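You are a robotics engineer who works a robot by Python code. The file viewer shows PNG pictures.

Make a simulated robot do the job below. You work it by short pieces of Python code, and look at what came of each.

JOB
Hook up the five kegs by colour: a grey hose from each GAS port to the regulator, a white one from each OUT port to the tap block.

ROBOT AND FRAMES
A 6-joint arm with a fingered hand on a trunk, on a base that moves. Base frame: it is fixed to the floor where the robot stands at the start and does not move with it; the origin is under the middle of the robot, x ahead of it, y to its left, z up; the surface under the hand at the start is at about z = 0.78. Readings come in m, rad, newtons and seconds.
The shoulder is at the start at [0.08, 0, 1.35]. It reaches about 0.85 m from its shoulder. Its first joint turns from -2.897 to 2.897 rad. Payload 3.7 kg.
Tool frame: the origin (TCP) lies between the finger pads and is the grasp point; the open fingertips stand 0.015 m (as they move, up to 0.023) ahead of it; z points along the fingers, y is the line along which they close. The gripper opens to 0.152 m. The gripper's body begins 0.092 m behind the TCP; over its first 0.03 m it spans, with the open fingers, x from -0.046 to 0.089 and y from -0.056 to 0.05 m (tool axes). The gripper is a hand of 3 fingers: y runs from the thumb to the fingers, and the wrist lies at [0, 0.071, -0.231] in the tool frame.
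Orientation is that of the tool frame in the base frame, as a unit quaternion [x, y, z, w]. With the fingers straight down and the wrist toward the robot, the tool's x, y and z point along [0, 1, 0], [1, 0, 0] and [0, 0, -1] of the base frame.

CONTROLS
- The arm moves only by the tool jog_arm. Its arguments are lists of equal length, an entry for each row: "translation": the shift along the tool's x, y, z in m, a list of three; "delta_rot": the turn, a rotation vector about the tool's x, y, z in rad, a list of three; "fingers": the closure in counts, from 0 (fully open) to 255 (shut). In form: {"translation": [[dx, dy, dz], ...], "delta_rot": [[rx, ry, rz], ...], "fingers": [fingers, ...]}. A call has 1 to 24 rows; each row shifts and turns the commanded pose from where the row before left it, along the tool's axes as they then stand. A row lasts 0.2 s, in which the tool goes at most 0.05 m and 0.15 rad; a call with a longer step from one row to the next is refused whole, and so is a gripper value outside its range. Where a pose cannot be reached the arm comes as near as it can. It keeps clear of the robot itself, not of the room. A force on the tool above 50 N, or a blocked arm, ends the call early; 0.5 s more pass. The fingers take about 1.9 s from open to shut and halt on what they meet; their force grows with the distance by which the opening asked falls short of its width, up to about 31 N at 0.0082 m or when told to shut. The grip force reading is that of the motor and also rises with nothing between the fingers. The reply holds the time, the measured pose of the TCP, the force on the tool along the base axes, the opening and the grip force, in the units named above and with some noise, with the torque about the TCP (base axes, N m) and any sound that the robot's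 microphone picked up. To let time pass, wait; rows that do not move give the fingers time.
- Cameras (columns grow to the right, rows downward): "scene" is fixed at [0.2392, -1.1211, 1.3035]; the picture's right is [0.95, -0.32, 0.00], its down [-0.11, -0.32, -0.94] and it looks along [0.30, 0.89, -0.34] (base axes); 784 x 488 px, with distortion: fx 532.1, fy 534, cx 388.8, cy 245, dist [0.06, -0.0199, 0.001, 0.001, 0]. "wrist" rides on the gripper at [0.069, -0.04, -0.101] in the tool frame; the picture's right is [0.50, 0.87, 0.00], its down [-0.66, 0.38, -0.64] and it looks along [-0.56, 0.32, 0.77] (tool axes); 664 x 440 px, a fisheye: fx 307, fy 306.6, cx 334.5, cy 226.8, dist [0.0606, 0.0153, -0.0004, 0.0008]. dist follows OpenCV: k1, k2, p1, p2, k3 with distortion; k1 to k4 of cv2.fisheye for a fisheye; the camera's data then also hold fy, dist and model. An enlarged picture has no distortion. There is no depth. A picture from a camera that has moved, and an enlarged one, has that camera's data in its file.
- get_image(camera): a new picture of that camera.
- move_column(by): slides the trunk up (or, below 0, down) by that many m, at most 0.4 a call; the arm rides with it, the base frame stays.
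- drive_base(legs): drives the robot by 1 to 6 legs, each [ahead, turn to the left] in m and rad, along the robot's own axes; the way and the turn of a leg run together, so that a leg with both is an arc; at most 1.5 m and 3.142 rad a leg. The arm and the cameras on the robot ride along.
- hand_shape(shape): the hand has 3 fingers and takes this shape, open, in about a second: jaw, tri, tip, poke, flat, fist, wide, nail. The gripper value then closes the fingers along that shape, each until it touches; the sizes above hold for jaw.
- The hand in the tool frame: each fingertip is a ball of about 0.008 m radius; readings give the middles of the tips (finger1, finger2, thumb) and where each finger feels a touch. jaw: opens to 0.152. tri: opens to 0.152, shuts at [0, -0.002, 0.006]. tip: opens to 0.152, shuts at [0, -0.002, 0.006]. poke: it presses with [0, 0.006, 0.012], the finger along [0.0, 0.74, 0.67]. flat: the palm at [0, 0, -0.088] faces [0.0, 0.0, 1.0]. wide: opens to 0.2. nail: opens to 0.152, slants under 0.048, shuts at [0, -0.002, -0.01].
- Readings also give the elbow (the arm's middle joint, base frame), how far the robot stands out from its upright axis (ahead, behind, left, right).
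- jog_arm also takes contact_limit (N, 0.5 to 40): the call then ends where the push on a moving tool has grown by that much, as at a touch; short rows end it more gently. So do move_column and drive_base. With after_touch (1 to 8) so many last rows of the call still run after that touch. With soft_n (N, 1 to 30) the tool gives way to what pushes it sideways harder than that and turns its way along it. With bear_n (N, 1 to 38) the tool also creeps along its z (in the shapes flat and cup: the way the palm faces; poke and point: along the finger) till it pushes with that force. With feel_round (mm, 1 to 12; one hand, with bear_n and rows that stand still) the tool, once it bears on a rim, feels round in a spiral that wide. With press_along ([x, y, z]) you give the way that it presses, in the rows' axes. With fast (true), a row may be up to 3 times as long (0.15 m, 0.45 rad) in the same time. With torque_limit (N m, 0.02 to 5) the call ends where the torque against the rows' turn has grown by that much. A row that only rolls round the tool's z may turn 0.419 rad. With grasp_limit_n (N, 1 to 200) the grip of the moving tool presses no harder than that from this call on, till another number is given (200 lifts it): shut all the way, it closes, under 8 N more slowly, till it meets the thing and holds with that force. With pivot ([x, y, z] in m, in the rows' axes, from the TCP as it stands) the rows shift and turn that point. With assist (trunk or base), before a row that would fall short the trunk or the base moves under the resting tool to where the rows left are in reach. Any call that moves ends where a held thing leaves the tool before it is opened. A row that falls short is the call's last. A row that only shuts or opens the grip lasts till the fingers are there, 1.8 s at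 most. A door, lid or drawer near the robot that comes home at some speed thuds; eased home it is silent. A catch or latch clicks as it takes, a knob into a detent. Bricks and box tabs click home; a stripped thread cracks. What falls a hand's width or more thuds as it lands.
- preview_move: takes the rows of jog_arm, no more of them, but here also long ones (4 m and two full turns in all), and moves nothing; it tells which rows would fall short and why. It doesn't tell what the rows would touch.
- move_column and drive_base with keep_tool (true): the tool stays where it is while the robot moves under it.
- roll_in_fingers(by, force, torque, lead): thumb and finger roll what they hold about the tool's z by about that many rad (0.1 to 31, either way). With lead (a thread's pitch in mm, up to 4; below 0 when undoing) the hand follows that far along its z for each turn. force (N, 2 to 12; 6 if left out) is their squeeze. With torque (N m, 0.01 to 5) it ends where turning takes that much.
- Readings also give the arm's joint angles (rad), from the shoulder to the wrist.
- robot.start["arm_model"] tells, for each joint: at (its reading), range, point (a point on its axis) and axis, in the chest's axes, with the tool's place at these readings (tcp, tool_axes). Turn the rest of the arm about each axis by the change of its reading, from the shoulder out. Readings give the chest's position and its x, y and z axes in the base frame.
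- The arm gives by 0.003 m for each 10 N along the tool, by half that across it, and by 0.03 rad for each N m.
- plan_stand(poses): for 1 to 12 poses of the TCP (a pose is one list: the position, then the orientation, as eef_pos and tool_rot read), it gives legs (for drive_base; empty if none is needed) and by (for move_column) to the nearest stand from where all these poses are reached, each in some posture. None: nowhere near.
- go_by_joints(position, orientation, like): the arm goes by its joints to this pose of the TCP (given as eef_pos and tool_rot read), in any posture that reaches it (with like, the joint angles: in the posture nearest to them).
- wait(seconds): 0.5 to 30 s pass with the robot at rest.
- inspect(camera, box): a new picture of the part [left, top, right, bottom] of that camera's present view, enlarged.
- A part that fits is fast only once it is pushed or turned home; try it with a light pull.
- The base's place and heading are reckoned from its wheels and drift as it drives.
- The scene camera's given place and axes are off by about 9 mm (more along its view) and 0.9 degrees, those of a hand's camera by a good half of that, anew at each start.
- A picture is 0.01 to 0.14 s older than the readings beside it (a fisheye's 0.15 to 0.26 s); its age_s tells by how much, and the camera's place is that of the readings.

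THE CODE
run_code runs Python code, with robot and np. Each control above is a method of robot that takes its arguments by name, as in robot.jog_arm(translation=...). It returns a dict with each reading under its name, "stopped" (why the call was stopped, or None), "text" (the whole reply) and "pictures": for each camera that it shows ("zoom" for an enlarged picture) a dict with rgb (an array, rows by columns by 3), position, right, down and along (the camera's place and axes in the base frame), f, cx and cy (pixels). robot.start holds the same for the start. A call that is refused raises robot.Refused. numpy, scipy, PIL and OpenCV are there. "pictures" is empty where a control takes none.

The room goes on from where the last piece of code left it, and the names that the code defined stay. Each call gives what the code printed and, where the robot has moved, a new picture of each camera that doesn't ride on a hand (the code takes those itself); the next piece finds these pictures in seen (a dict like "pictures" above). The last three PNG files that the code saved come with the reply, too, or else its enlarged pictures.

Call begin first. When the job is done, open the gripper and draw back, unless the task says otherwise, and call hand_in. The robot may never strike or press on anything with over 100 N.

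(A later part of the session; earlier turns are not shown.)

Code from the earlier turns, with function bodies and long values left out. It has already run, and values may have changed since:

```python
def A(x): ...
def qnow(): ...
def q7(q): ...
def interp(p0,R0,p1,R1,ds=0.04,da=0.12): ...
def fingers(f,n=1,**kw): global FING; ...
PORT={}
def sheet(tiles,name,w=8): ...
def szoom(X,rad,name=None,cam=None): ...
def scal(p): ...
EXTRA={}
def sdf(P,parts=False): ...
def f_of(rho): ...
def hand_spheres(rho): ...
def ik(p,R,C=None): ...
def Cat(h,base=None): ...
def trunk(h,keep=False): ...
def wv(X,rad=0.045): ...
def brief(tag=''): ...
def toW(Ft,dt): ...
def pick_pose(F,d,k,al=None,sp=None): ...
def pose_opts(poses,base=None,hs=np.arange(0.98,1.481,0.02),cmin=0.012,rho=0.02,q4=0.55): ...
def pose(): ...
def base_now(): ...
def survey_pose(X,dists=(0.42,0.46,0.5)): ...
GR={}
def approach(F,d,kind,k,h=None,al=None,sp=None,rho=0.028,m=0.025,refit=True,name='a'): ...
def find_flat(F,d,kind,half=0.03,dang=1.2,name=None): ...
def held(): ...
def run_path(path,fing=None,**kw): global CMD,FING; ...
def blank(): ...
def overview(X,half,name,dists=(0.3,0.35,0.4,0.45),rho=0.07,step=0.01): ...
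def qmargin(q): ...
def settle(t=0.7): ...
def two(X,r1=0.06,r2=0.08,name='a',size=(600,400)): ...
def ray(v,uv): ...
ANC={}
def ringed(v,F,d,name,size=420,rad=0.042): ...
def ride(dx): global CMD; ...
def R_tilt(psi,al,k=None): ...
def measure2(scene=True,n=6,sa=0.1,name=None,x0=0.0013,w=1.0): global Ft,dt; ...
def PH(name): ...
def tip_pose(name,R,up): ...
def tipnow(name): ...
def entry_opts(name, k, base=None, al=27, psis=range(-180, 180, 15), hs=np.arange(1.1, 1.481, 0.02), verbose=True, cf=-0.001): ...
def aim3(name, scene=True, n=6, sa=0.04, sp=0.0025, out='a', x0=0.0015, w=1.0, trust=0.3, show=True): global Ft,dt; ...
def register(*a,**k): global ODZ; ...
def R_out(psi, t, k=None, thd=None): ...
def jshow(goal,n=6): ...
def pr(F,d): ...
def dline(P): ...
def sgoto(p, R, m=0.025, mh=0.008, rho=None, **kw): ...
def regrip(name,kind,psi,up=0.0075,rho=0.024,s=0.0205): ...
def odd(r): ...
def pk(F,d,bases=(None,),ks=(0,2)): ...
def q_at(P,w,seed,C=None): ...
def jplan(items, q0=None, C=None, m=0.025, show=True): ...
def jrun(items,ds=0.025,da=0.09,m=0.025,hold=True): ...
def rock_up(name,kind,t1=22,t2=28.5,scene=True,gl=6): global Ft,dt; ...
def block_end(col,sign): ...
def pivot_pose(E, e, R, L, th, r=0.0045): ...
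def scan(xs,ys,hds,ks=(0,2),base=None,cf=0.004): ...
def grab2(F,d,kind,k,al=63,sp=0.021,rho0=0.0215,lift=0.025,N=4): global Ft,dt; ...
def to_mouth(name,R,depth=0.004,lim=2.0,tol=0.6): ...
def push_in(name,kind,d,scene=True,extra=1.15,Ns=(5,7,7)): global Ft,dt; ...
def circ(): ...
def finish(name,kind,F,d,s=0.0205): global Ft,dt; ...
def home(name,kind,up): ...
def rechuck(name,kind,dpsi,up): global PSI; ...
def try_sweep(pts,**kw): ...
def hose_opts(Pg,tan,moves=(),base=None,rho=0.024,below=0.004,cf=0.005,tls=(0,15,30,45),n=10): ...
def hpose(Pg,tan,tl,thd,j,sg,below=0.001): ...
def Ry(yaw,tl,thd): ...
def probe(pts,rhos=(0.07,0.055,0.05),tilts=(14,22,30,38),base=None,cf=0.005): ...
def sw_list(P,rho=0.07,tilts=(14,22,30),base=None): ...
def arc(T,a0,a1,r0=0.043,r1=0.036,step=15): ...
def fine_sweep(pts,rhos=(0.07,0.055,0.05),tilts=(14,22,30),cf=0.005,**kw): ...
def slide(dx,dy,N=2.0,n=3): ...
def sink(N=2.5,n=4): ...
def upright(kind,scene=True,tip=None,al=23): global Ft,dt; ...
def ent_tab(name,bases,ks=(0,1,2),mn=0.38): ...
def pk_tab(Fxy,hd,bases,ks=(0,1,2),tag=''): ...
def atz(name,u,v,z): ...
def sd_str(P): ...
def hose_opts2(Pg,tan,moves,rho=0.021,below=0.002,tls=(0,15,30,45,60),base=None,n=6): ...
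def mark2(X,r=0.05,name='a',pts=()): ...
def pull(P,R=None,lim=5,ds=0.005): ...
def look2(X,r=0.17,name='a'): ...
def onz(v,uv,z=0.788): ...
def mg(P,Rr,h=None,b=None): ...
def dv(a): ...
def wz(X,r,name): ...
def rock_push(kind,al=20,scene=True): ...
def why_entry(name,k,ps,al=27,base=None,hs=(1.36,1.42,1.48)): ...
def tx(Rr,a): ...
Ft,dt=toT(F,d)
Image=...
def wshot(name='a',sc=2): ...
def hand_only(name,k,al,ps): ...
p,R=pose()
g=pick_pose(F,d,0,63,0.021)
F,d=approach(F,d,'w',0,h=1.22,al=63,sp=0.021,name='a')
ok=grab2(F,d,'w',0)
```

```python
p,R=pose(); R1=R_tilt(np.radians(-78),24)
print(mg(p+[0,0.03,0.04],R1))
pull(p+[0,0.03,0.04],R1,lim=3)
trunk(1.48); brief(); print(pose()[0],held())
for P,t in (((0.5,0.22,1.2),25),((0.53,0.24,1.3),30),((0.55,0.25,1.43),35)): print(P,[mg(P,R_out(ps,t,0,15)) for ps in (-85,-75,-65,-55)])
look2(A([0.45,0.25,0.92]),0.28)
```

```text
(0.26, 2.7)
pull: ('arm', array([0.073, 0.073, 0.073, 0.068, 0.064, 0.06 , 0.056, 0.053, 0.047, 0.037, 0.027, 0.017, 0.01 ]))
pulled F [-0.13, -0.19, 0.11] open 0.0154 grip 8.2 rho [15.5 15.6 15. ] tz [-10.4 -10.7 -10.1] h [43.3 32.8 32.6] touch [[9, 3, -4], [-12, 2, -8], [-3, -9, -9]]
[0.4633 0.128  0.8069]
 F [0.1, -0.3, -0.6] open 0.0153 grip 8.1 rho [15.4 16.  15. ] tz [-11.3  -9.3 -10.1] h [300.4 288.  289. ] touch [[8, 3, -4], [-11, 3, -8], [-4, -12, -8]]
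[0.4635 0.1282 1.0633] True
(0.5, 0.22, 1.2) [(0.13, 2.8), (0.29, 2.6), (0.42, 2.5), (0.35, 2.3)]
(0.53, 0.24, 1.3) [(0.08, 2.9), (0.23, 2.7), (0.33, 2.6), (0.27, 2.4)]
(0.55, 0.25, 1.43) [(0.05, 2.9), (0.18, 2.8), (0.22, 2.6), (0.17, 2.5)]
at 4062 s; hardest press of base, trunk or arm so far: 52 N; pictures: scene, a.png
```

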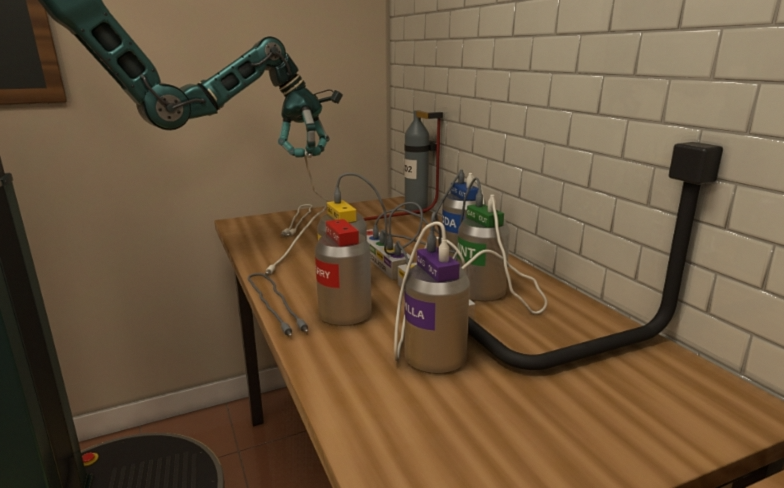

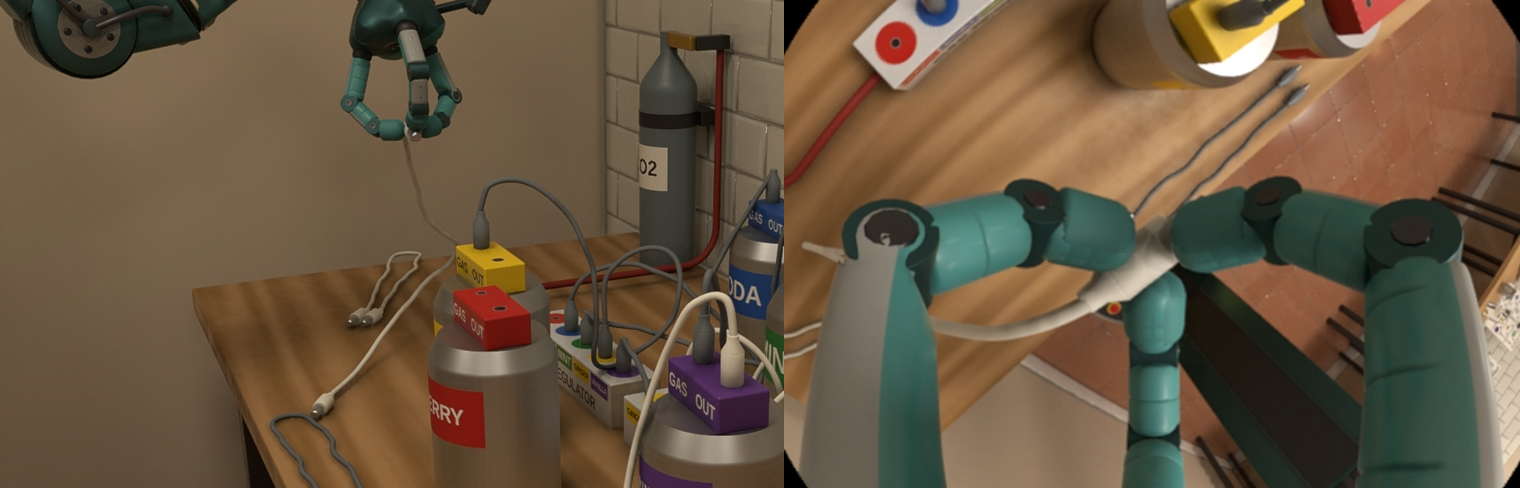

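```python
kk=GR['k']
for b in ((0.1,0.074,0),(0.18,0.074,0),(0.16,-0.06,0)):
    print(b)
    for k in (0,2):
        for al in (24,):
            o=entry_opts('tap_yellow',k,b,al=al,psis=range(-180,180,8),verbose=False,hs=np.arange(1.2,1.481,0.04))
            print('  k',k,[(x[1],x[0],x[2],x[5][5]) for x in o if x[0]>0.3])
GR['k']=kk
for P in ((0.42,0.25),):
  for hd in range(-180,180,30):
    s=[]
    for k in (0,2):
        g=pick_pose(A([*P,0.788]),dv(hd),k,63,0.021)
        for b in ((-0.05,0.074,0),(0.03,0.074,0),(0.1,0.074,0)):
            o=pose_opts([g,(g[0]+[0,0,0.05],g[1])],b,np.arange(1.12,1.481,0.04))
            if o and max(o)[0]>0.3: s.append('k%d x%.2f h%.2f q6 %.1f'%(k,b[0],max(o)[1],ik(*g,Cat(max(o)[1],b))[5]))
    print(hd,' | '.join(s))
blank()
```

```text
(0.1, 0.074, 0)
  k 0 []
  k 2 [(-60, 0.395, 1.36, -2.41), (-52, 0.358, 1.36, -2.54)]
(0.18, 0.074, 0)
  k 0 []
  k 2 [(-124, 0.397, 1.48, -1.32), (-116, 0.369, 1.48, -1.45), (-108, 0.392, 1.44, -1.64), (-60, 0.406, 1.44, -2.45), (-52, 0.381, 1.44, -2.59), (68, 0.463, 1.48, 1.54), (76, 0.47, 1.48, 1.4), (84, 0.469, 1.48, 1.27), (108, 0.398, 1.48, 0.87), (116, 0.363, 1.48, 0.74), (124, 0.334, 1.48, 0.6)]
(0.16, -0.06, 0)
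  k 0 []
  k 2 [(-124, 0.364, 1.48, -1.02), (-116, 0.384, 1.48, -1.15), (-108, 0.392, 1.48, -1.28), (-60, 0.407, 1.44, -2.13), (-52, 0.381, 1.44, -2.27), (68, 0.504, 1.48, 1.85), (76, 0.555, 1.48, 1.72), (84, 0.532, 1.48, 1.59), (108, 0.48, 1.48, 1.19), (116, 0.448, 1.48, 1.06), (124, 0.418, 1.48, 0.92)]
-180 k0 x0.10 h1.44 q6 -1.5
-150 k0 x-0.05 h1.28 q6 -2.2 | k0 x0.03 h1.40 q6 -2.0 | k0 x0.10 h1.44 q6 -1.9
-120 k0 x-0.05 h1.32 q6 -2.6 | k0 x0.03 h1.40 q6 -2.4 | k0 x0.10 h1.44 q6 -2.2
-90 k0 x0.03 h1.48 q6 -2.6 | k0 x0.10 h1.48 q6 -2.5
-60 k0 x-0.05 h1.36 q6 2.6 | k0 x0.03 h1.24 q6 2.7 | k0 x0.10 h1.24 q6 2.8 | k2 x-0.05 h1.32 q6 -1.3 | k2 x0.03 h1.40 q6 -1.0
-30 k0 x-0.05 h1.48 q6 1.7 | k0 x0.03 h1.24 q6 2.1 | k2 x-0.05 h1.40 q6 -1.3 | k2 x0.03 h1.44 q6 -1.1 | k2 x0.10 h1.48 q6 -0.9
0 k0 x-0.05 h1.48 q6 0.9 | k0 x0.03 h1.48 q6 1.1 | k2 x-0.05 h1.48 q6 -1.0
30 k0 x-0.05 h1.44 q6 0.5 | k0 x0.03 h1.48 q6 0.5
60 k0 x-0.05 h1.44 q6 -0.1 | k0 x0.03 h1.48 q6 -0.0 | k0 x0.10 h1.48 q6 0.1 | k2 x-0.05 h1.16 q6 2.4
90 k2 x-0.05 h1.36 q6 1.4 | k2 x0.03 h1.44 q6 1.1
120 k0 x0.10 h1.48 q6 -0.8
150
at 4062 s; hardest press of base, trunk or arm so far: 52 N; pictures: a.png
```

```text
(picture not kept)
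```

```python
pull((0.5,0.2,1.2),R_out(-70,25,0,15),lim=3,ds=0.008)
pull((0.53,0.24,1.32),R_out(-68,30,0,15),lim=3,ds=0.008); look2(A([0.45,0.25,1.05]),0.36,'a')
pull((0.54,0.26,1.41),R_out(-68,35,0,15),lim=3,ds=0.006); settle(1.5); look2(A([0.45,0.25,1.05]),0.36,'b')
```

```text
pulled F [-0.28, 0.08, -0.11] open 0.0162 grip 8.0 rho [15.4 16.  15. ] tz [-11.3 -11.  -10.1] h [431.9 425.1 435.5] touch [[9, 4, -5], [-10, 2, -7], [-4, -11, -8]]
[0.5003 0.1992 1.2011]
pulled F [-0.38, -0.09, -0.69] open 0.0161 grip 8.3 rho [15.4 16.  15. ] tz [-11.3 -11.  -10.1] h [550.4 542.1 554.8] touch [[9, 5, -4], [-11, 1, -7], [-4, -10, -7]]
[0.5306 0.2406 1.3199]
pulled F [0.22, -0.07, -0.83] open 0.0162 grip 7.3 rho [15.4 16.  15. ] tz [-11.3 -11.  -10.1] h [640.9 631.5 645.9] touch [[9, 5, -5], [-11, 2, -6], [-4, -10, -7]]
[0.539  0.2604 1.4107]
at 4082 s; hardest press of base, trunk or arm so far: 52 N; pictures: scene, a.png, b.png
```

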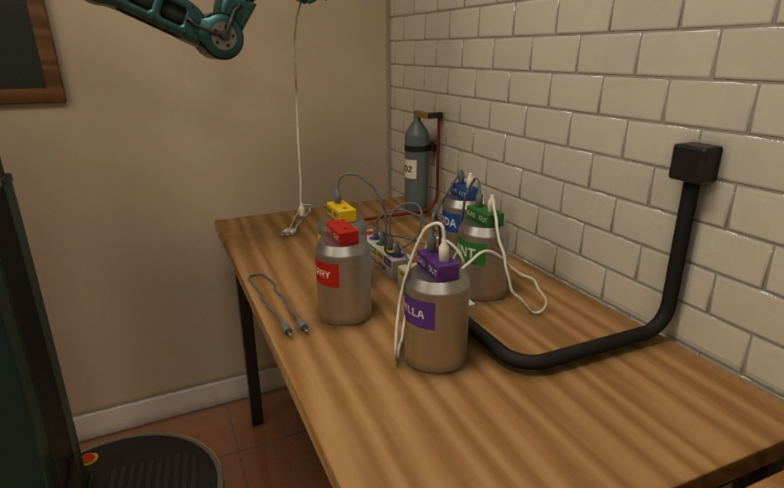

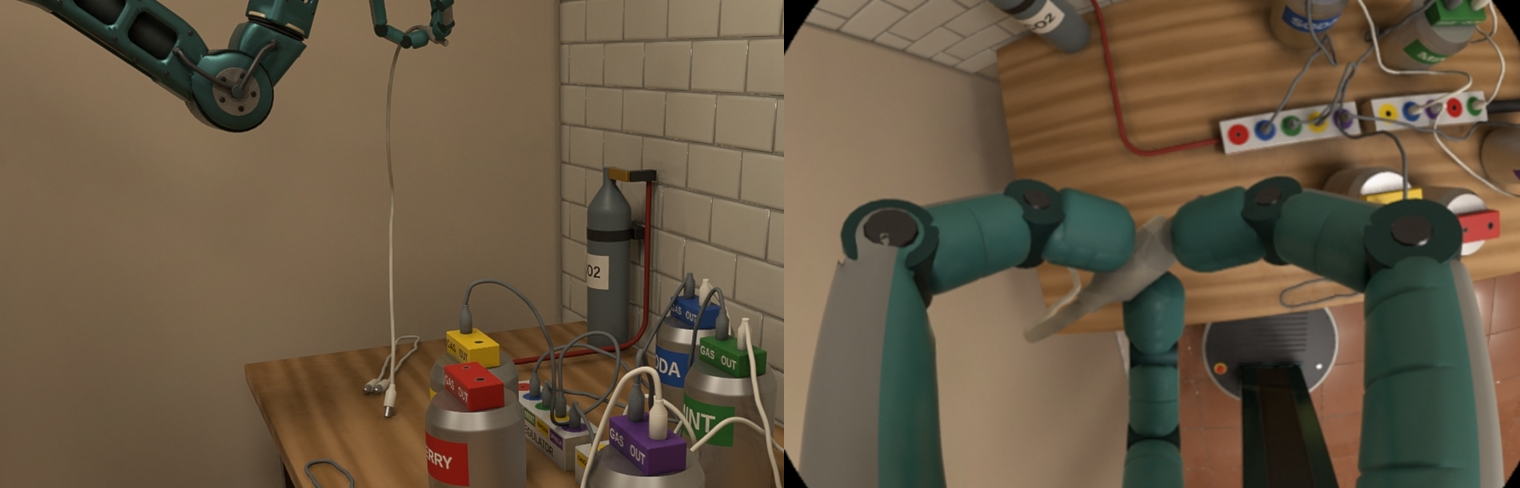

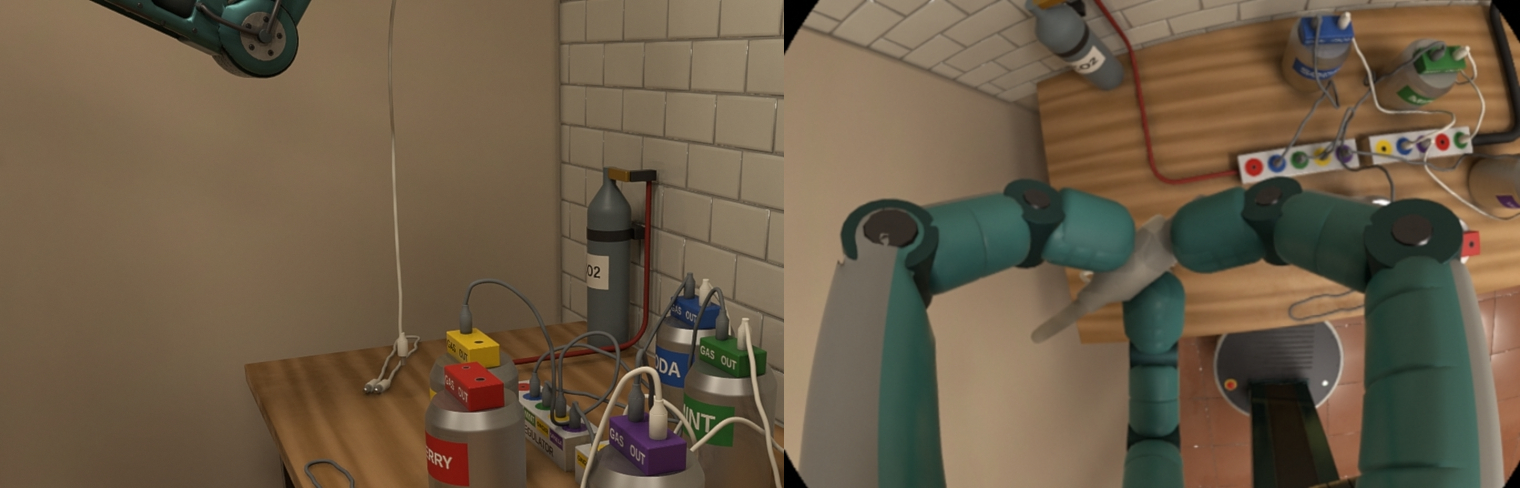

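```python
s=scal(szoom(A([0.47,0.3,0.88]),0.12)); Image.fromarray(s['rgb']).save('a.png')
sc0=scal(seen['scene']) if 'scal' in globals() else None
o,r_=ray(sc0,A([302.,212.]))
for y in (0.28,0.31,0.34): print(y,(o+r_*(y-o[1])/r_[1]).round(3))
print(toW(Ft,dt))
for P in ((0.49,0.18,1.39),(0.49,0.18,1.33),(0.485,0.12,1.27),(0.48,0.04,1.2),(0.49,-0.03,1.13)): print(P,[mg(P,R_out(-70,t,0,15)) for t in (15,25,35)])
```

```text
0.28 [0.461 0.28  0.882]
0.31 [0.466 0.31  0.873]
0.34 [0.47  0.34  0.864]
(array([0.5415, 0.2536, 1.4104]), array([ 0.5449, -0.7496, -0.3758]))
(0.49, 0.18, 1.39) [(-0.13, 2.8), (-0.04, 2.8), (0.09, 2.8)]
(0.49, 0.18, 1.33) [(-0.04, 2.8), (0.07, 2.7), (0.22, 2.7)]
(0.485, 0.12, 1.27) [(0.03, 2.7), (0.16, 2.6), (0.27, 2.5)]
(0.48, 0.04, 1.2) [(0.13, 2.4), (0.27, 2.4), (0.39, 2.2)]
(0.49, -0.03, 1.13) [(0.25, 2.1), (0.37, 2.0), (0.49, 1.9)]
at 4085 s; hardest press of base, trunk or arm so far: 52 N; pictures: a.png
```

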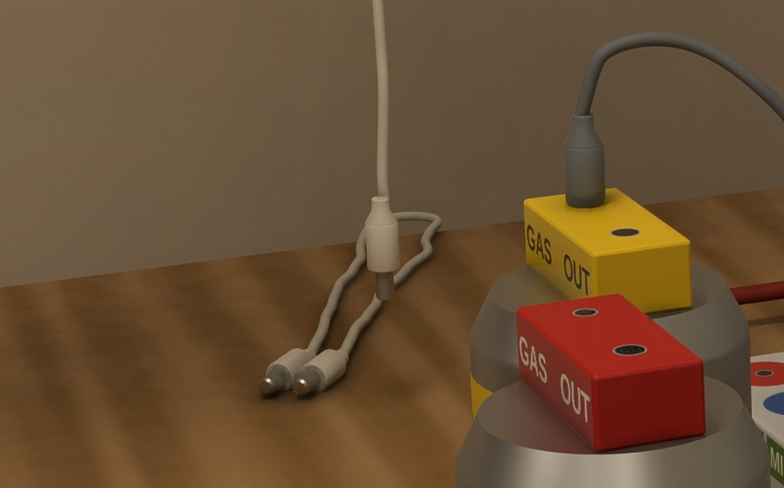

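```python
pull((0.495,0.175,1.385),R_out(-68,36,0,15),lim=3,ds=0.004); settle(2.0)
pull((0.493,0.17,1.35),R_out(-68,35,0,15),lim=3,ds=0.003); look2(A([0.44,0.22,0.88]),0.15,'a')
pull((0.49,0.10,1.315),R_out(-68,35,0,15),lim=3,ds=0.004); look2(A([0.44,0.22,0.88]),0.15,'b')
pull((0.485,0.04,1.24),R_out(-68,30,0,15),lim=3,ds=0.005); look2(A([0.44,0.18,0.95]),0.25,'c')
```

```text
pulled F [-0.49, 0.02, -0.69] open 0.0154 grip 7.8 rho [15.4 16.3 15. ] tz [-11.3 -10.5 -10.1] h [614.5 604.  619.7] touch [[8, 6, -5], [-12, 1, -5], [-5, -10, -7]]
[0.4941 0.1749 1.3844]
pulled F [-0.39, -0.26, -0.44] open 0.0153 grip 7.7 rho [15.4 16.3 15. ] tz [-11.3 -10.5 -10.1] h [580.8 570.6 586. ] touch [[7, 7, -5], [-12, 2, -4], [-5, -10, -5]]
[0.4937 0.1708 1.3507]
pulled F [0.39, 0.11, -0.76] open 0.0153 grip 7.4 rho [15.4 16.3 15. ] tz [-11.3 -10.5 -10.1] h [544.6 534.4 549.8] touch [[9, 7, -5], [-13, 2, -6], [-5, -10, -5]]
[0.4888 0.1003 1.3145]
pulled F [-0.17, -0.06, -0.29] open 0.0153 grip 7.8 rho [15.4 16.3 15. ] tz [-11.3 -10.5 -10.1] h [470.3 461.  474.6] touch [[8, 7, -5], [-12, 2, -5], [-5, -10, -4]]
[0.4831 0.0397 1.2397]
at 4111 s; hardest press of base, trunk or arm so far: 52 N; pictures: scene, a.png, b.png, c.png
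```

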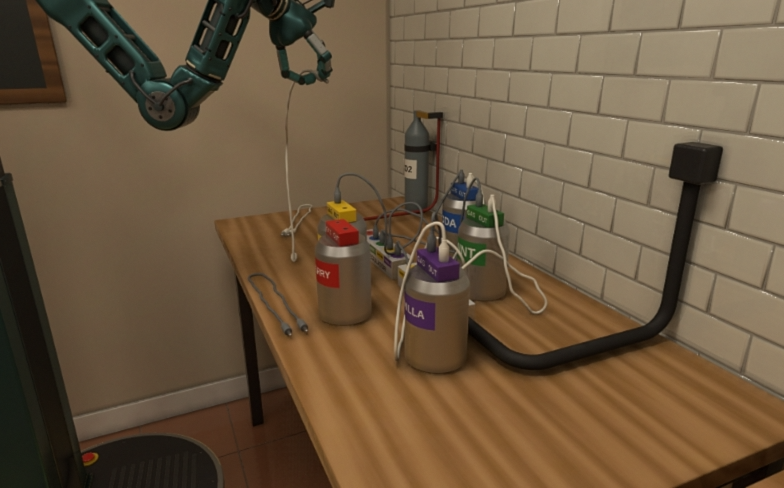

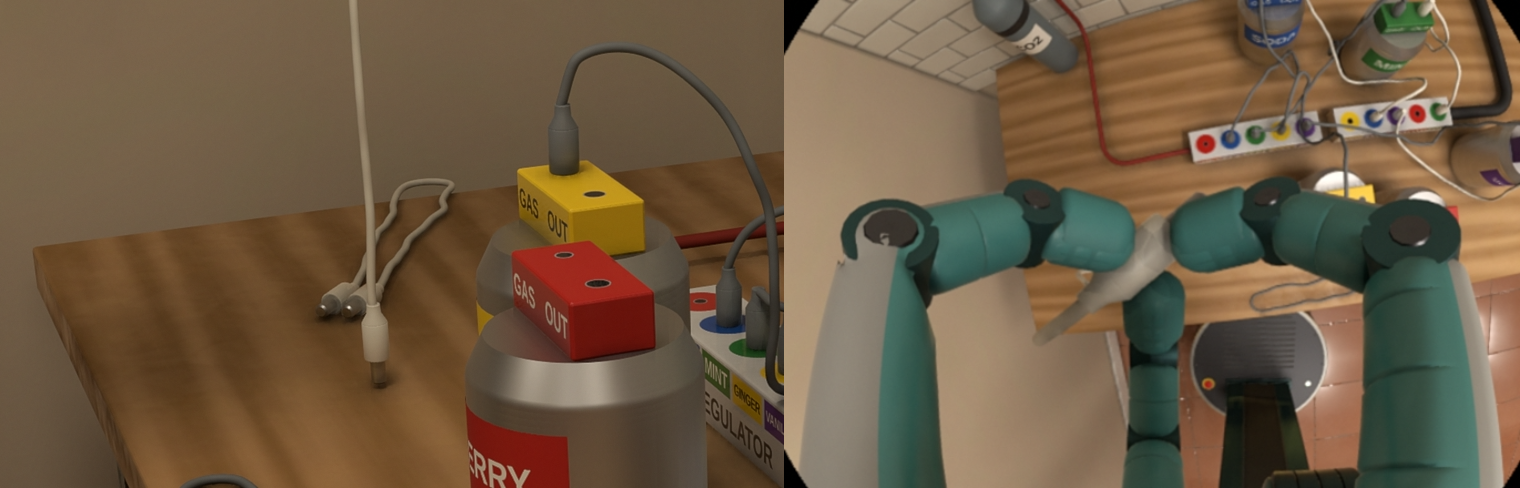

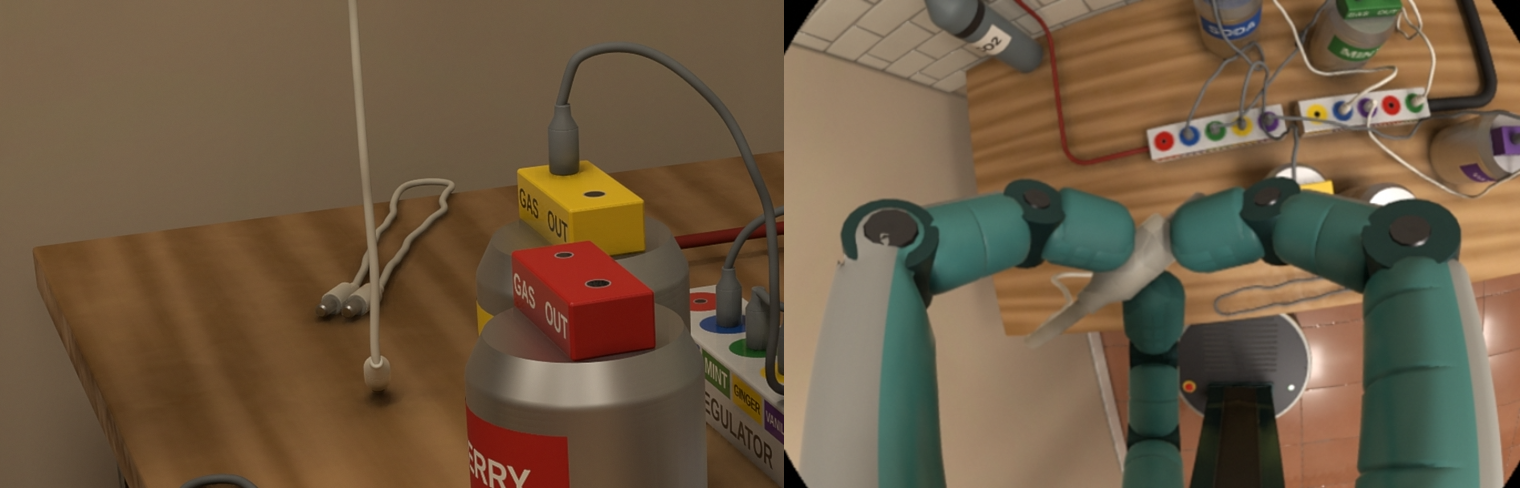

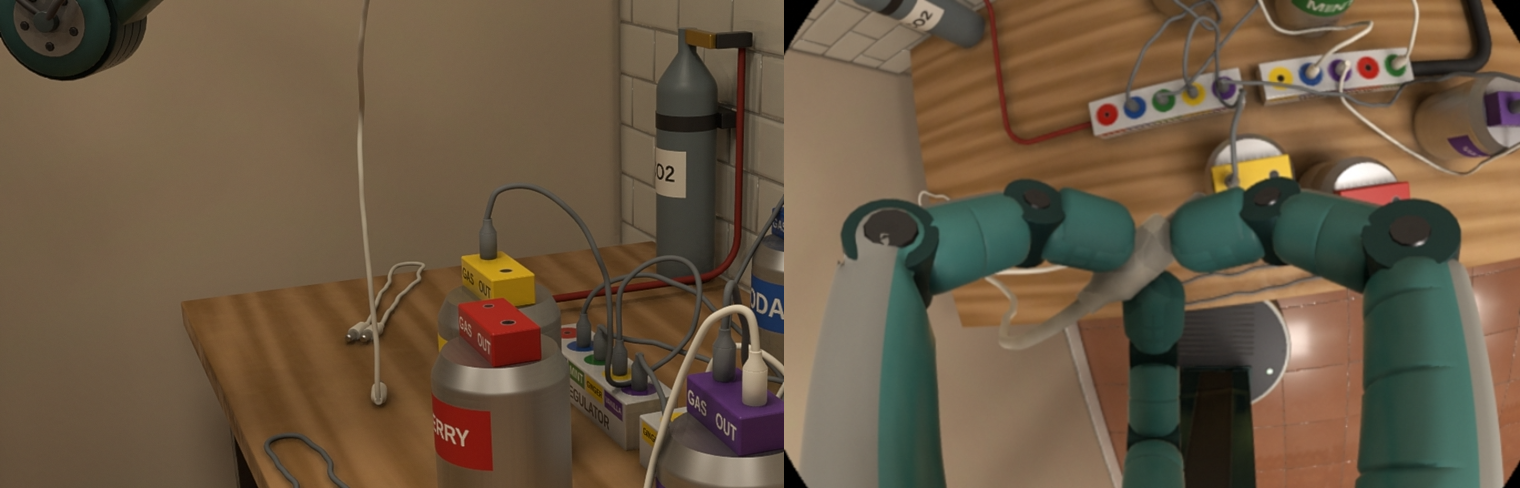

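```python
NAME='out_yellow'; PSI=np.radians(-82); Rv=R_tilt(PSI,25)
g=tip_pose(NAME,Rv,0.10); print(g[0],mg(*g))
pull((0.485,-0.04,1.19),R_out(-72,20,0,-30),lim=3,ds=0.005)
pull(g[0]+[-0.01,-0.01,0.01],Rv,lim=3,ds=0.005); look2(A([0.46,0.1,0.95]),0.22,'b')
pull(*tip_pose(NAME,Rv,0.04),lim=3,ds=0.004)
e=aim3(NAME,scene=True,x0=0.001,w=0.7,sa=0.08); look2(A([0.46,0.1,0.95]),0.22,'c')
```

```text
[ 0.5059 -0.0222  1.092 ] (0.35, 2.3)
pulled F [-0.13, 0.2, -0.2] open 0.0153 grip 7.9 rho [15.4 16.3 15. ] tz [-11.3 -10.5 -10.1] h [424.3 414.6 420.5] touch [[8, 7, -5], [-11, 2, -5], [-5, -10, -4]]
[ 0.4846 -0.0401  1.1898]
pulled F [-0.23, -0.36, -0.6] open 0.0153 grip 8.0 rho [15.4 16.3 15. ] tz [-11.3 -10.5 -10.1] h [326.  334.9 334.5] touch [[8, 5, -4], [-12, 1, -5], [-5, -12, -5]]
[ 0.4939 -0.033   1.1022]
pull: ('hand', array([0.061, 0.055, 0.05 , 0.044, 0.039, 0.033, 0.028, 0.023, 0.018, 0.014, 0.01 , 0.007, 0.006]))
pulled F [0.01, 0.09, -0.66] open 0.0153 grip 7.3 rho [15.4 16.3 15. ] tz [-11.3 -10.5 -10.1] h [326.1 335.  334.6] touch [[8, 6, -5], [-12, 2, -5], [-5, -11, -5]]
[ 0.4939 -0.0329  1.1023]
   scene pre-shift [-0.6  0.1 -0.1]
alpha 58.7 side 2.1  sp 17.9  axis offset from pinch (u,v,z) mm [-1.5 -1.6  2.6]
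   [(57, 79, 193), (85, 123, 183)] [[0.3, -1.8]] fresh tri gap 0.3 hole [-1.2  0.2 -2. ] tip-hole [-10.1  -9.3 111.6] tilt 33.8
at 4122 s; hardest press of base, trunk or arm so far: 52 N; pictures: scene, b.png, a.png, c.png
```

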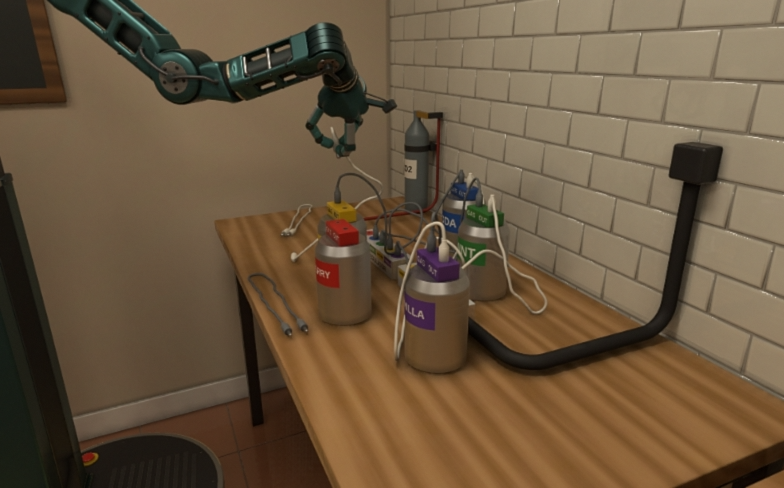

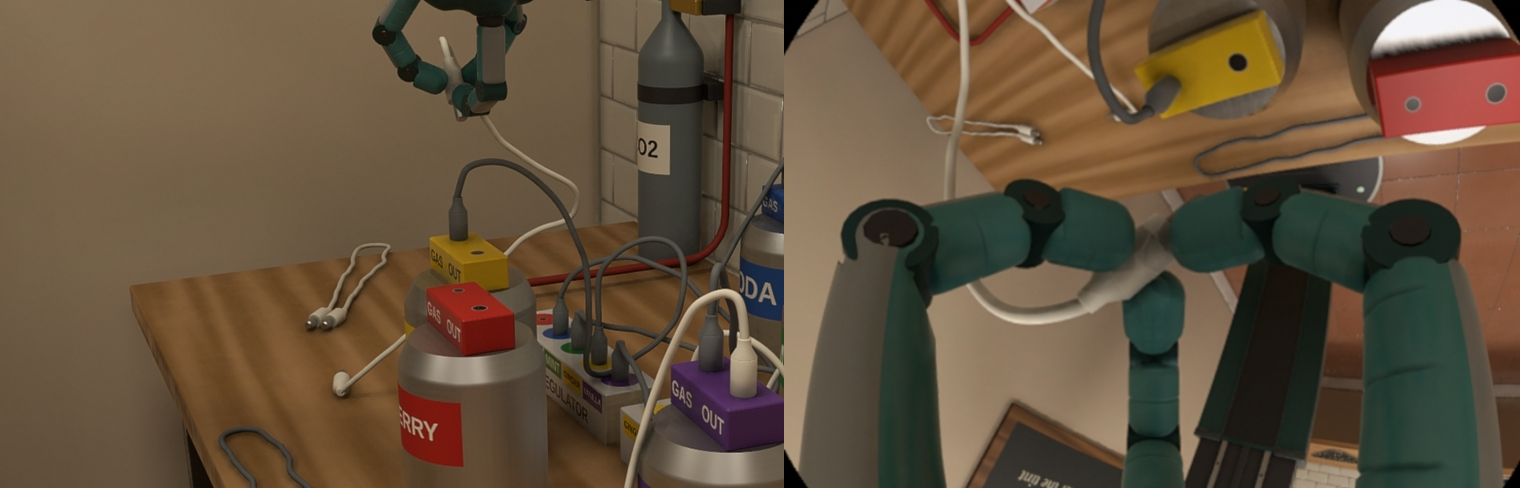

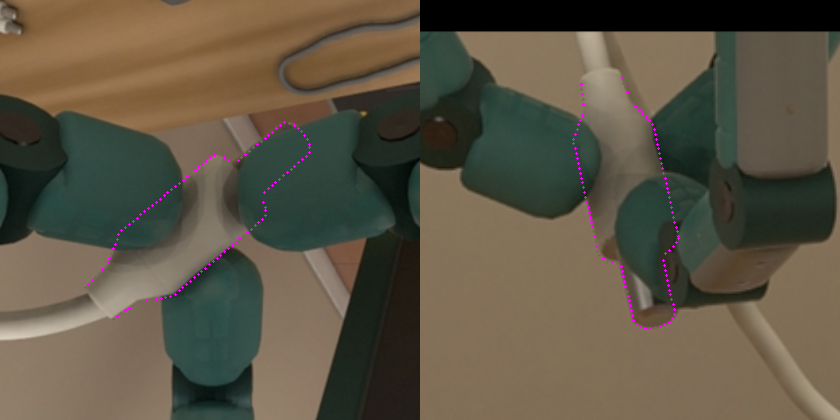

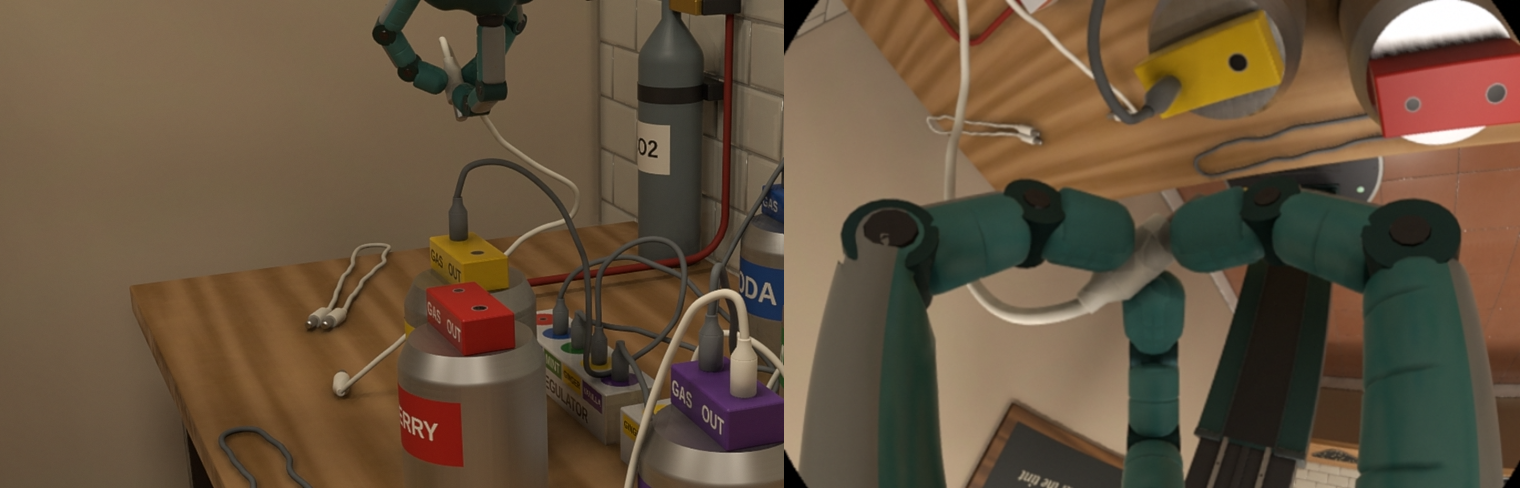

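```python
print(EXTRA['g2a'],EXTRA['g2b'])
H=hand_spheres(0.016)
for ps in (-82,-90,-98,-106):
    for al in (20,23,26):
        R_=R_tilt(np.radians(ps),al); s=[]
        for up in (0.06,0.04,0.02,0.0,-0.003):
            g=tip_pose(NAME,R_,up); D=sdf(g[0]+H[:,:3]@R_.T,True)-H[:,3:4]; i,j=np.unravel_index(D.argmin(),D.shape); s.append('%d,%d:%.0f'%(i,j,D.min()*1000))
        print(ps,al,s,mg(*g))
blank()
```

```text
(array([0.502, 0.009, 1.04 ]), array([0.545, 0.012, 1.06 ]), 0.004) (array([0.545, 0.012, 1.06 ]), array([0.605, 0.02 , 0.99 ]), 0.004)
-82 20 ['16,43:9', '17,43:3', '18,44:0', '18,44:1', '18,44:2'] (0.38, 2.0)
-82 23 ['16,43:11', '16,43:5', '18,44:4', '18,44:4', '2,8:4'] (0.27, 2.0)
-82 26 ['16,43:14', '16,43:7', '18,43:8', '2,8:6', '2,8:4'] (0.09, 1.9)
-90 20 ['16,43:12', '16,43:8', '18,44:8', '18,44:7', '2,8:5'] (0.54, 2.2)
-90 23 ['16,43:14', '16,43:10', '18,44:12', '2,8:7', '2,8:4'] (0.47, 2.1)
-90 26 ['16,43:17', '16,43:12', '17,44:14', '2,8:6', '2,8:4'] (0.38, 2.1)
-98 20 ['16,43:16', '8,41:11', '8,41:8', '2,8:8', '2,8:5'] (0.63, 2.3)
-98 23 ['16,43:18', '7,41:12', '8,41:10', '2,8:7', '2,8:4'] (0.61, 2.3)
-98 26 ['16,44:20', '7,41:14', '8,41:11', '2,8:6', '2,8:3'] (0.56, 2.3)
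-106 20 ['7,41:20', '8,41:7', '8,41:4', '8,41:4', '8,41:4'] (0.48, 2.5)
-106 23 ['7,41:21', '8,41:9', '8,41:6', '8,41:6', '2,8:4'] (0.51, 2.4)
-106 26 ['7,41:23', '8,41:11', '8,41:7', '2,8:5', '2,8:3'] (0.54, 2.4)
at 4122 s; hardest press of base, trunk or arm so far: 52 N; pictures: a.png
```

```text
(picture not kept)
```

```python
PSI=np.radians(-96); Rv=R_tilt(PSI,24)
pull(*tip_pose(NAME,Rv,0.09),lim=3,ds=0.004)
pull(*tip_pose(NAME,Rv,0.04),lim=3,ds=0.004)
e=aim3(NAME,scene=True,x0=0.001,w=0.7,sa=0.06,out='b')
pull(*tip_pose(NAME,Rv,0.012),lim=3,ds=0.003)
e=aim3(NAME,scene=True,x0=0.001,w=0.7,sa=0.04,out='a'); look2(A([0.5,0.03,1.0]),0.13,'c')
```

```text
pulled F [0.03, 0.28, -0.14] open 0.0154 grip 8.6 rho [15.4 16.3 15. ] tz [-11.3 -10.5 -10.1] h [304.7 313.2 312.7] touch [[8, 6, -5], [-12, 2, -5], [-6, -11, -5]]
[ 0.5059 -0.0229  1.0805]
pulled F [0.14, -0.41, -0.35] open 0.0154 grip 8.0 rho [15.4 16.3 15. ] tz [-11.3 -10.5 -10.1] h [255.9 264.5 264. ] touch [[8, 6, -5], [-12, 2, -6], [-4, -11, -6]]
[ 0.508  -0.0236  1.0318]
   scene pre-shift [-0.4 -0.4 -1.8]
alpha 60.2 side 1.4  sp 18.3  axis offset from pinch (u,v,z) mm [-1.4 -1.2  2.5]
   [(95, 100, 193), (59, 82, 177)] [[-1.1, 1.3]] fresh tri gap 0.4 hole [ 0.7  0.1 -0.4] tip-hole [-1.3 -1.3 40.1] tilt 36.2
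pulled F [-0.18, -0.34, 0.99] open 0.0152 grip 7.6 rho [14.7 16.3 15. ] tz [ -9.7 -10.5 -10.1] h [228.2 238.  237.5] touch [[8, 6, -5], [-12, 2, -5], [-5, -10, -5]]
[ 0.5099 -0.0218  1.0053]
   scene pre-shift [-0.9 -0.  -0.7]
alpha 60.0 side 1.5  sp 18.6  axis offset from pinch (u,v,z) mm [-0.8  0.1  1.4]
   [(96, 101, 192), (54, 77, 180)] [[-1.0, -0.2]] fresh tri gap 0.9 hole [-0.4 -0.3 -0.3] tip-hole [ 0.1  0.1 13.8] tilt 36.0
at 4132 s; hardest press of base, trunk or arm so far: 52 N; pictures: scene, b.png, a.png, c.png
```

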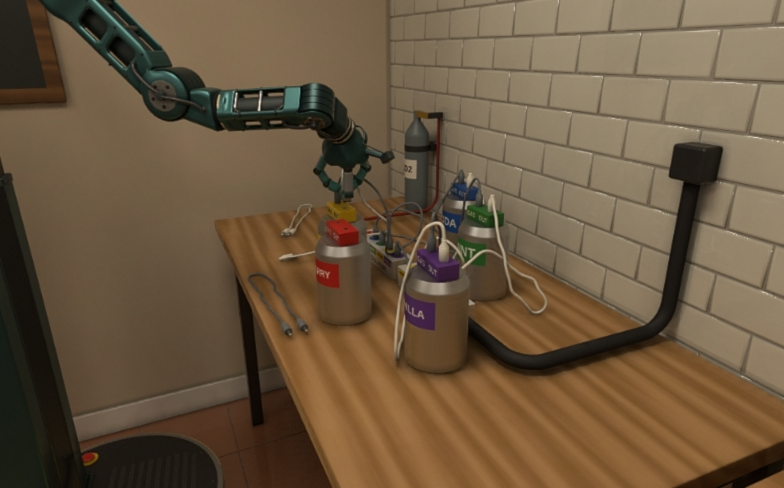

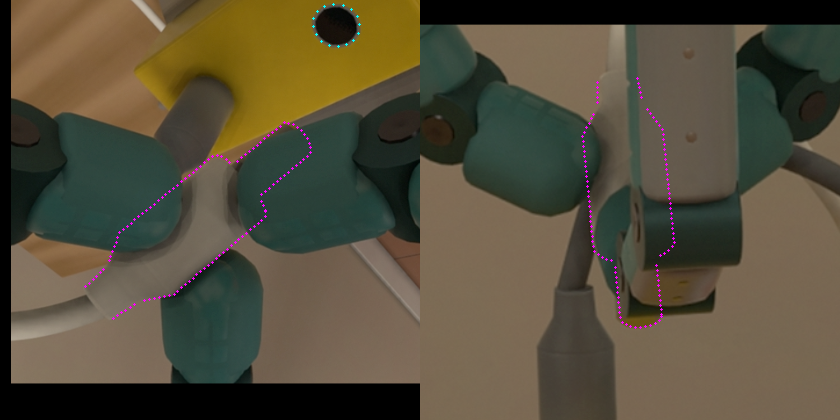

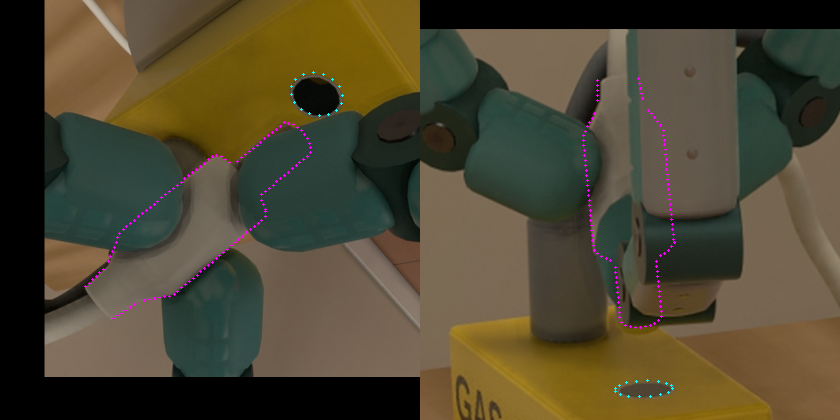

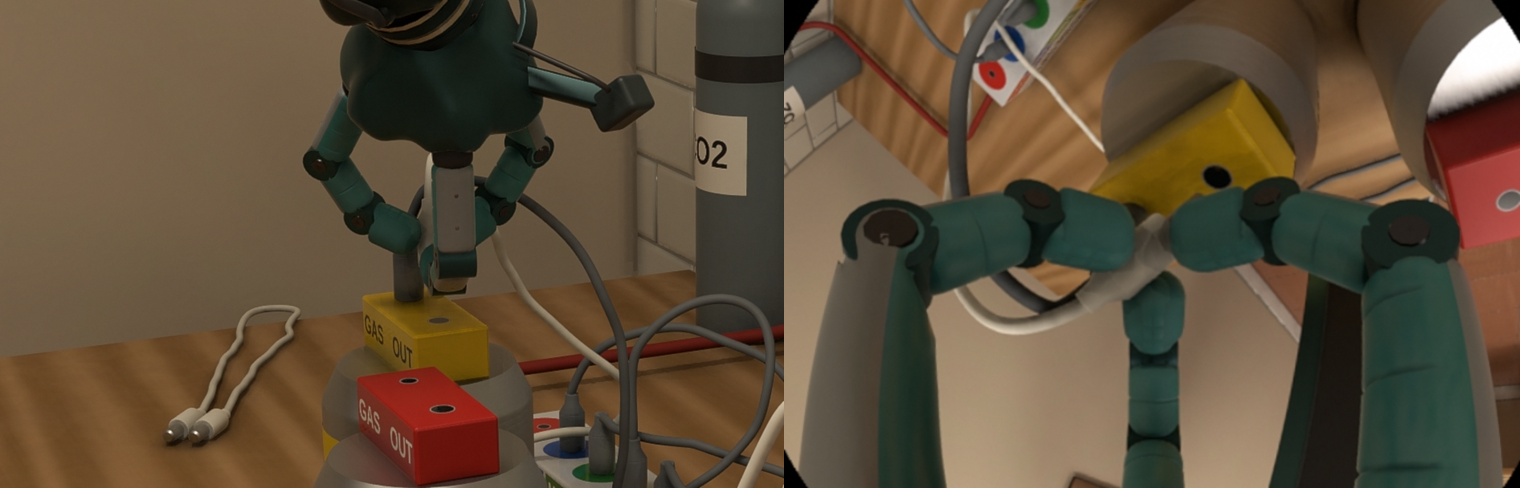

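```python
to_mouth(NAME,Rv); e=sink(); brief()
two(PORT[NAME]+[0,0,0.015],0.04,0.045)
```

```text
above [-0.5 -0.3  3.6] 4
STOP: stopped in row 5: the force on the tool changed by as much as was asked; the commanded pos
mouth [-0.8 -0.3  0.5]
 F [-0.33, -0.46, 1.0] open 0.0153 grip 7.6 rho [14.4 15.6 15. ] tz [-10.6  -9.6 -11.4] h [215.8 223.8 225.2] touch [[8, 4, -5], [-12, 2, -8], [-5, -12, -6]]
sink [-0.9 -0.6  0.1] [0.0, -0.45, 1.97]
 F [0.0, -0.45, 1.97] open 0.015 grip 10.1 rho [14.1 15.6 15. ] tz [-11.3  -9.6 -11.4] h [216.2 223.4 224.8] touch [[8, 4, -4], [-11, 2, -8], [-4, -11, -6]]
at 4142 s; hardest press of base, trunk or arm so far: 52 N; pictures: scene, a.png
```

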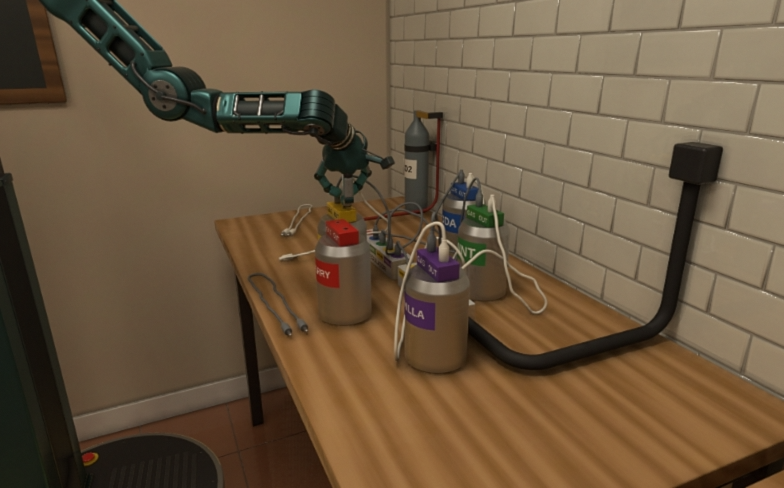

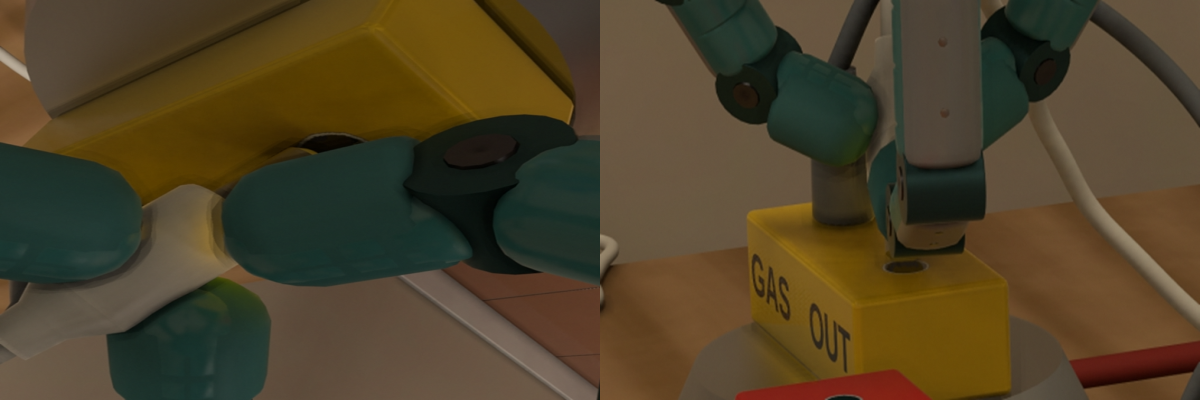

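```python
two(PORT[NAME]+[0,0,0.004],0.016,0.022)
im=np.array(Image.open('a.png')).astype(float); Image.fromarray(np.clip(255*(im/255)**0.6,0,255).astype(np.uint8)).save('a.png')
```

```text
at 4142 s; hardest press of base, trunk or arm so far: 52 N; pictures: a.png
```

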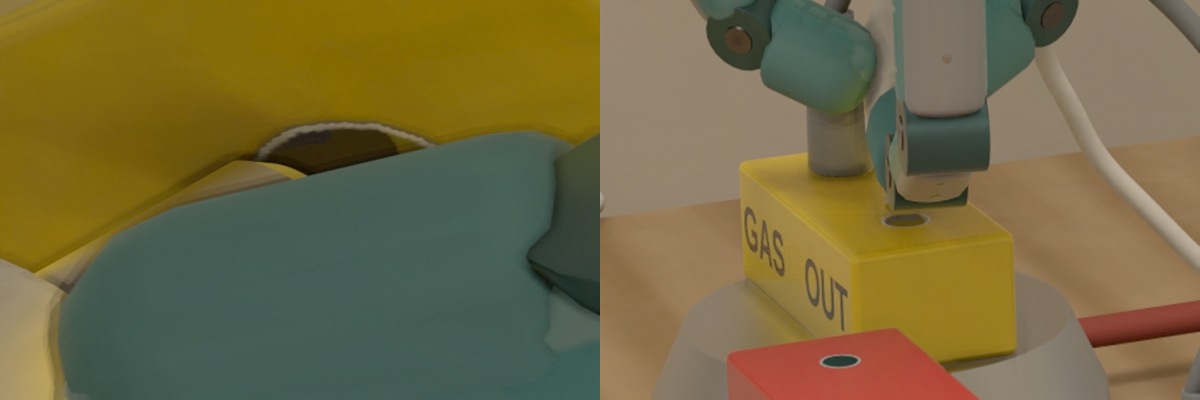

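```python
F,d=toW(Ft,dt); v=wv(PH(NAME)+[0,0.005,0.008],0.025)
sheet([ringed(v,F,d,NAME)],'b.png',1)
im=Image.open('b.png'); im=np.array(im.resize((840,840))).astype(float); Image.fromarray(np.clip(255*(im/255)**0.6,0,255).astype(np.uint8)).save('b.png')
print(tipnow(NAME),ANC[NAME,'w'])
```

```text
[-0.9051 -0.5501  0.0918] [-0.0004 -0.0003 -0.0003]
at 4142 s; hardest press of base, trunk or arm so far: 52 N; pictures: b.png
```

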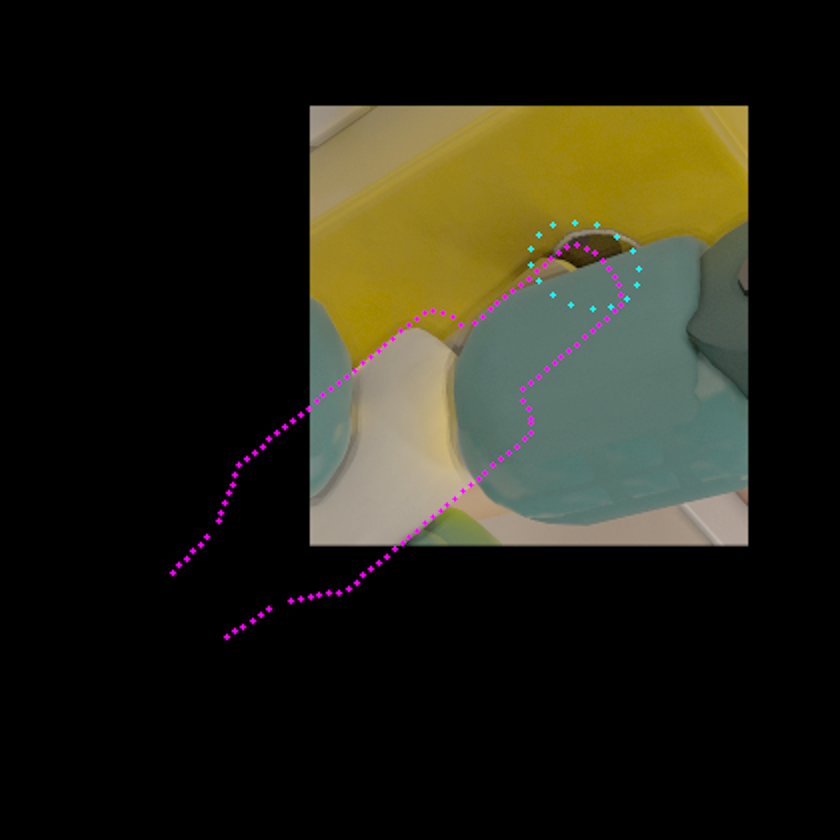

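```python
p,R=pose(); run_path(interp(p,R,p+[0,0,0.010],R,0.003)); Ft=Ft-0.002*dt
e=aim3(NAME,scene=True,x0=0.001,w=0.5,sa=0.04,out='a'); brief()
```

```text
scene pre-shift [-1.   0.1 -0.6]
alpha 55.5 side 3.4  sp 17.0  axis offset from pinch (u,v,z) mm [-1.1  0.3  1.6]
   [(100, 105, 195), (53, 71, 185)] [[-2.6, -0.7]] fresh tri gap 2.5 hole [ 0.2 -1.2 -0.1] tip-hole [-1.4  4.2 10.5] tilt 31.6
 F [-0.19, -0.53, -0.14] open 0.0149 grip 7.6 rho [14.1 15.6 15. ] tz [-11.3  -9.6 -11.4] h [226.8 234.  235.4] touch [[8, 4, -4], [-11, 2, -8], [-5, -10, -6]]
at 4144 s; hardest press of base, trunk or arm so far: 52 N; pictures: scene, a.png
```

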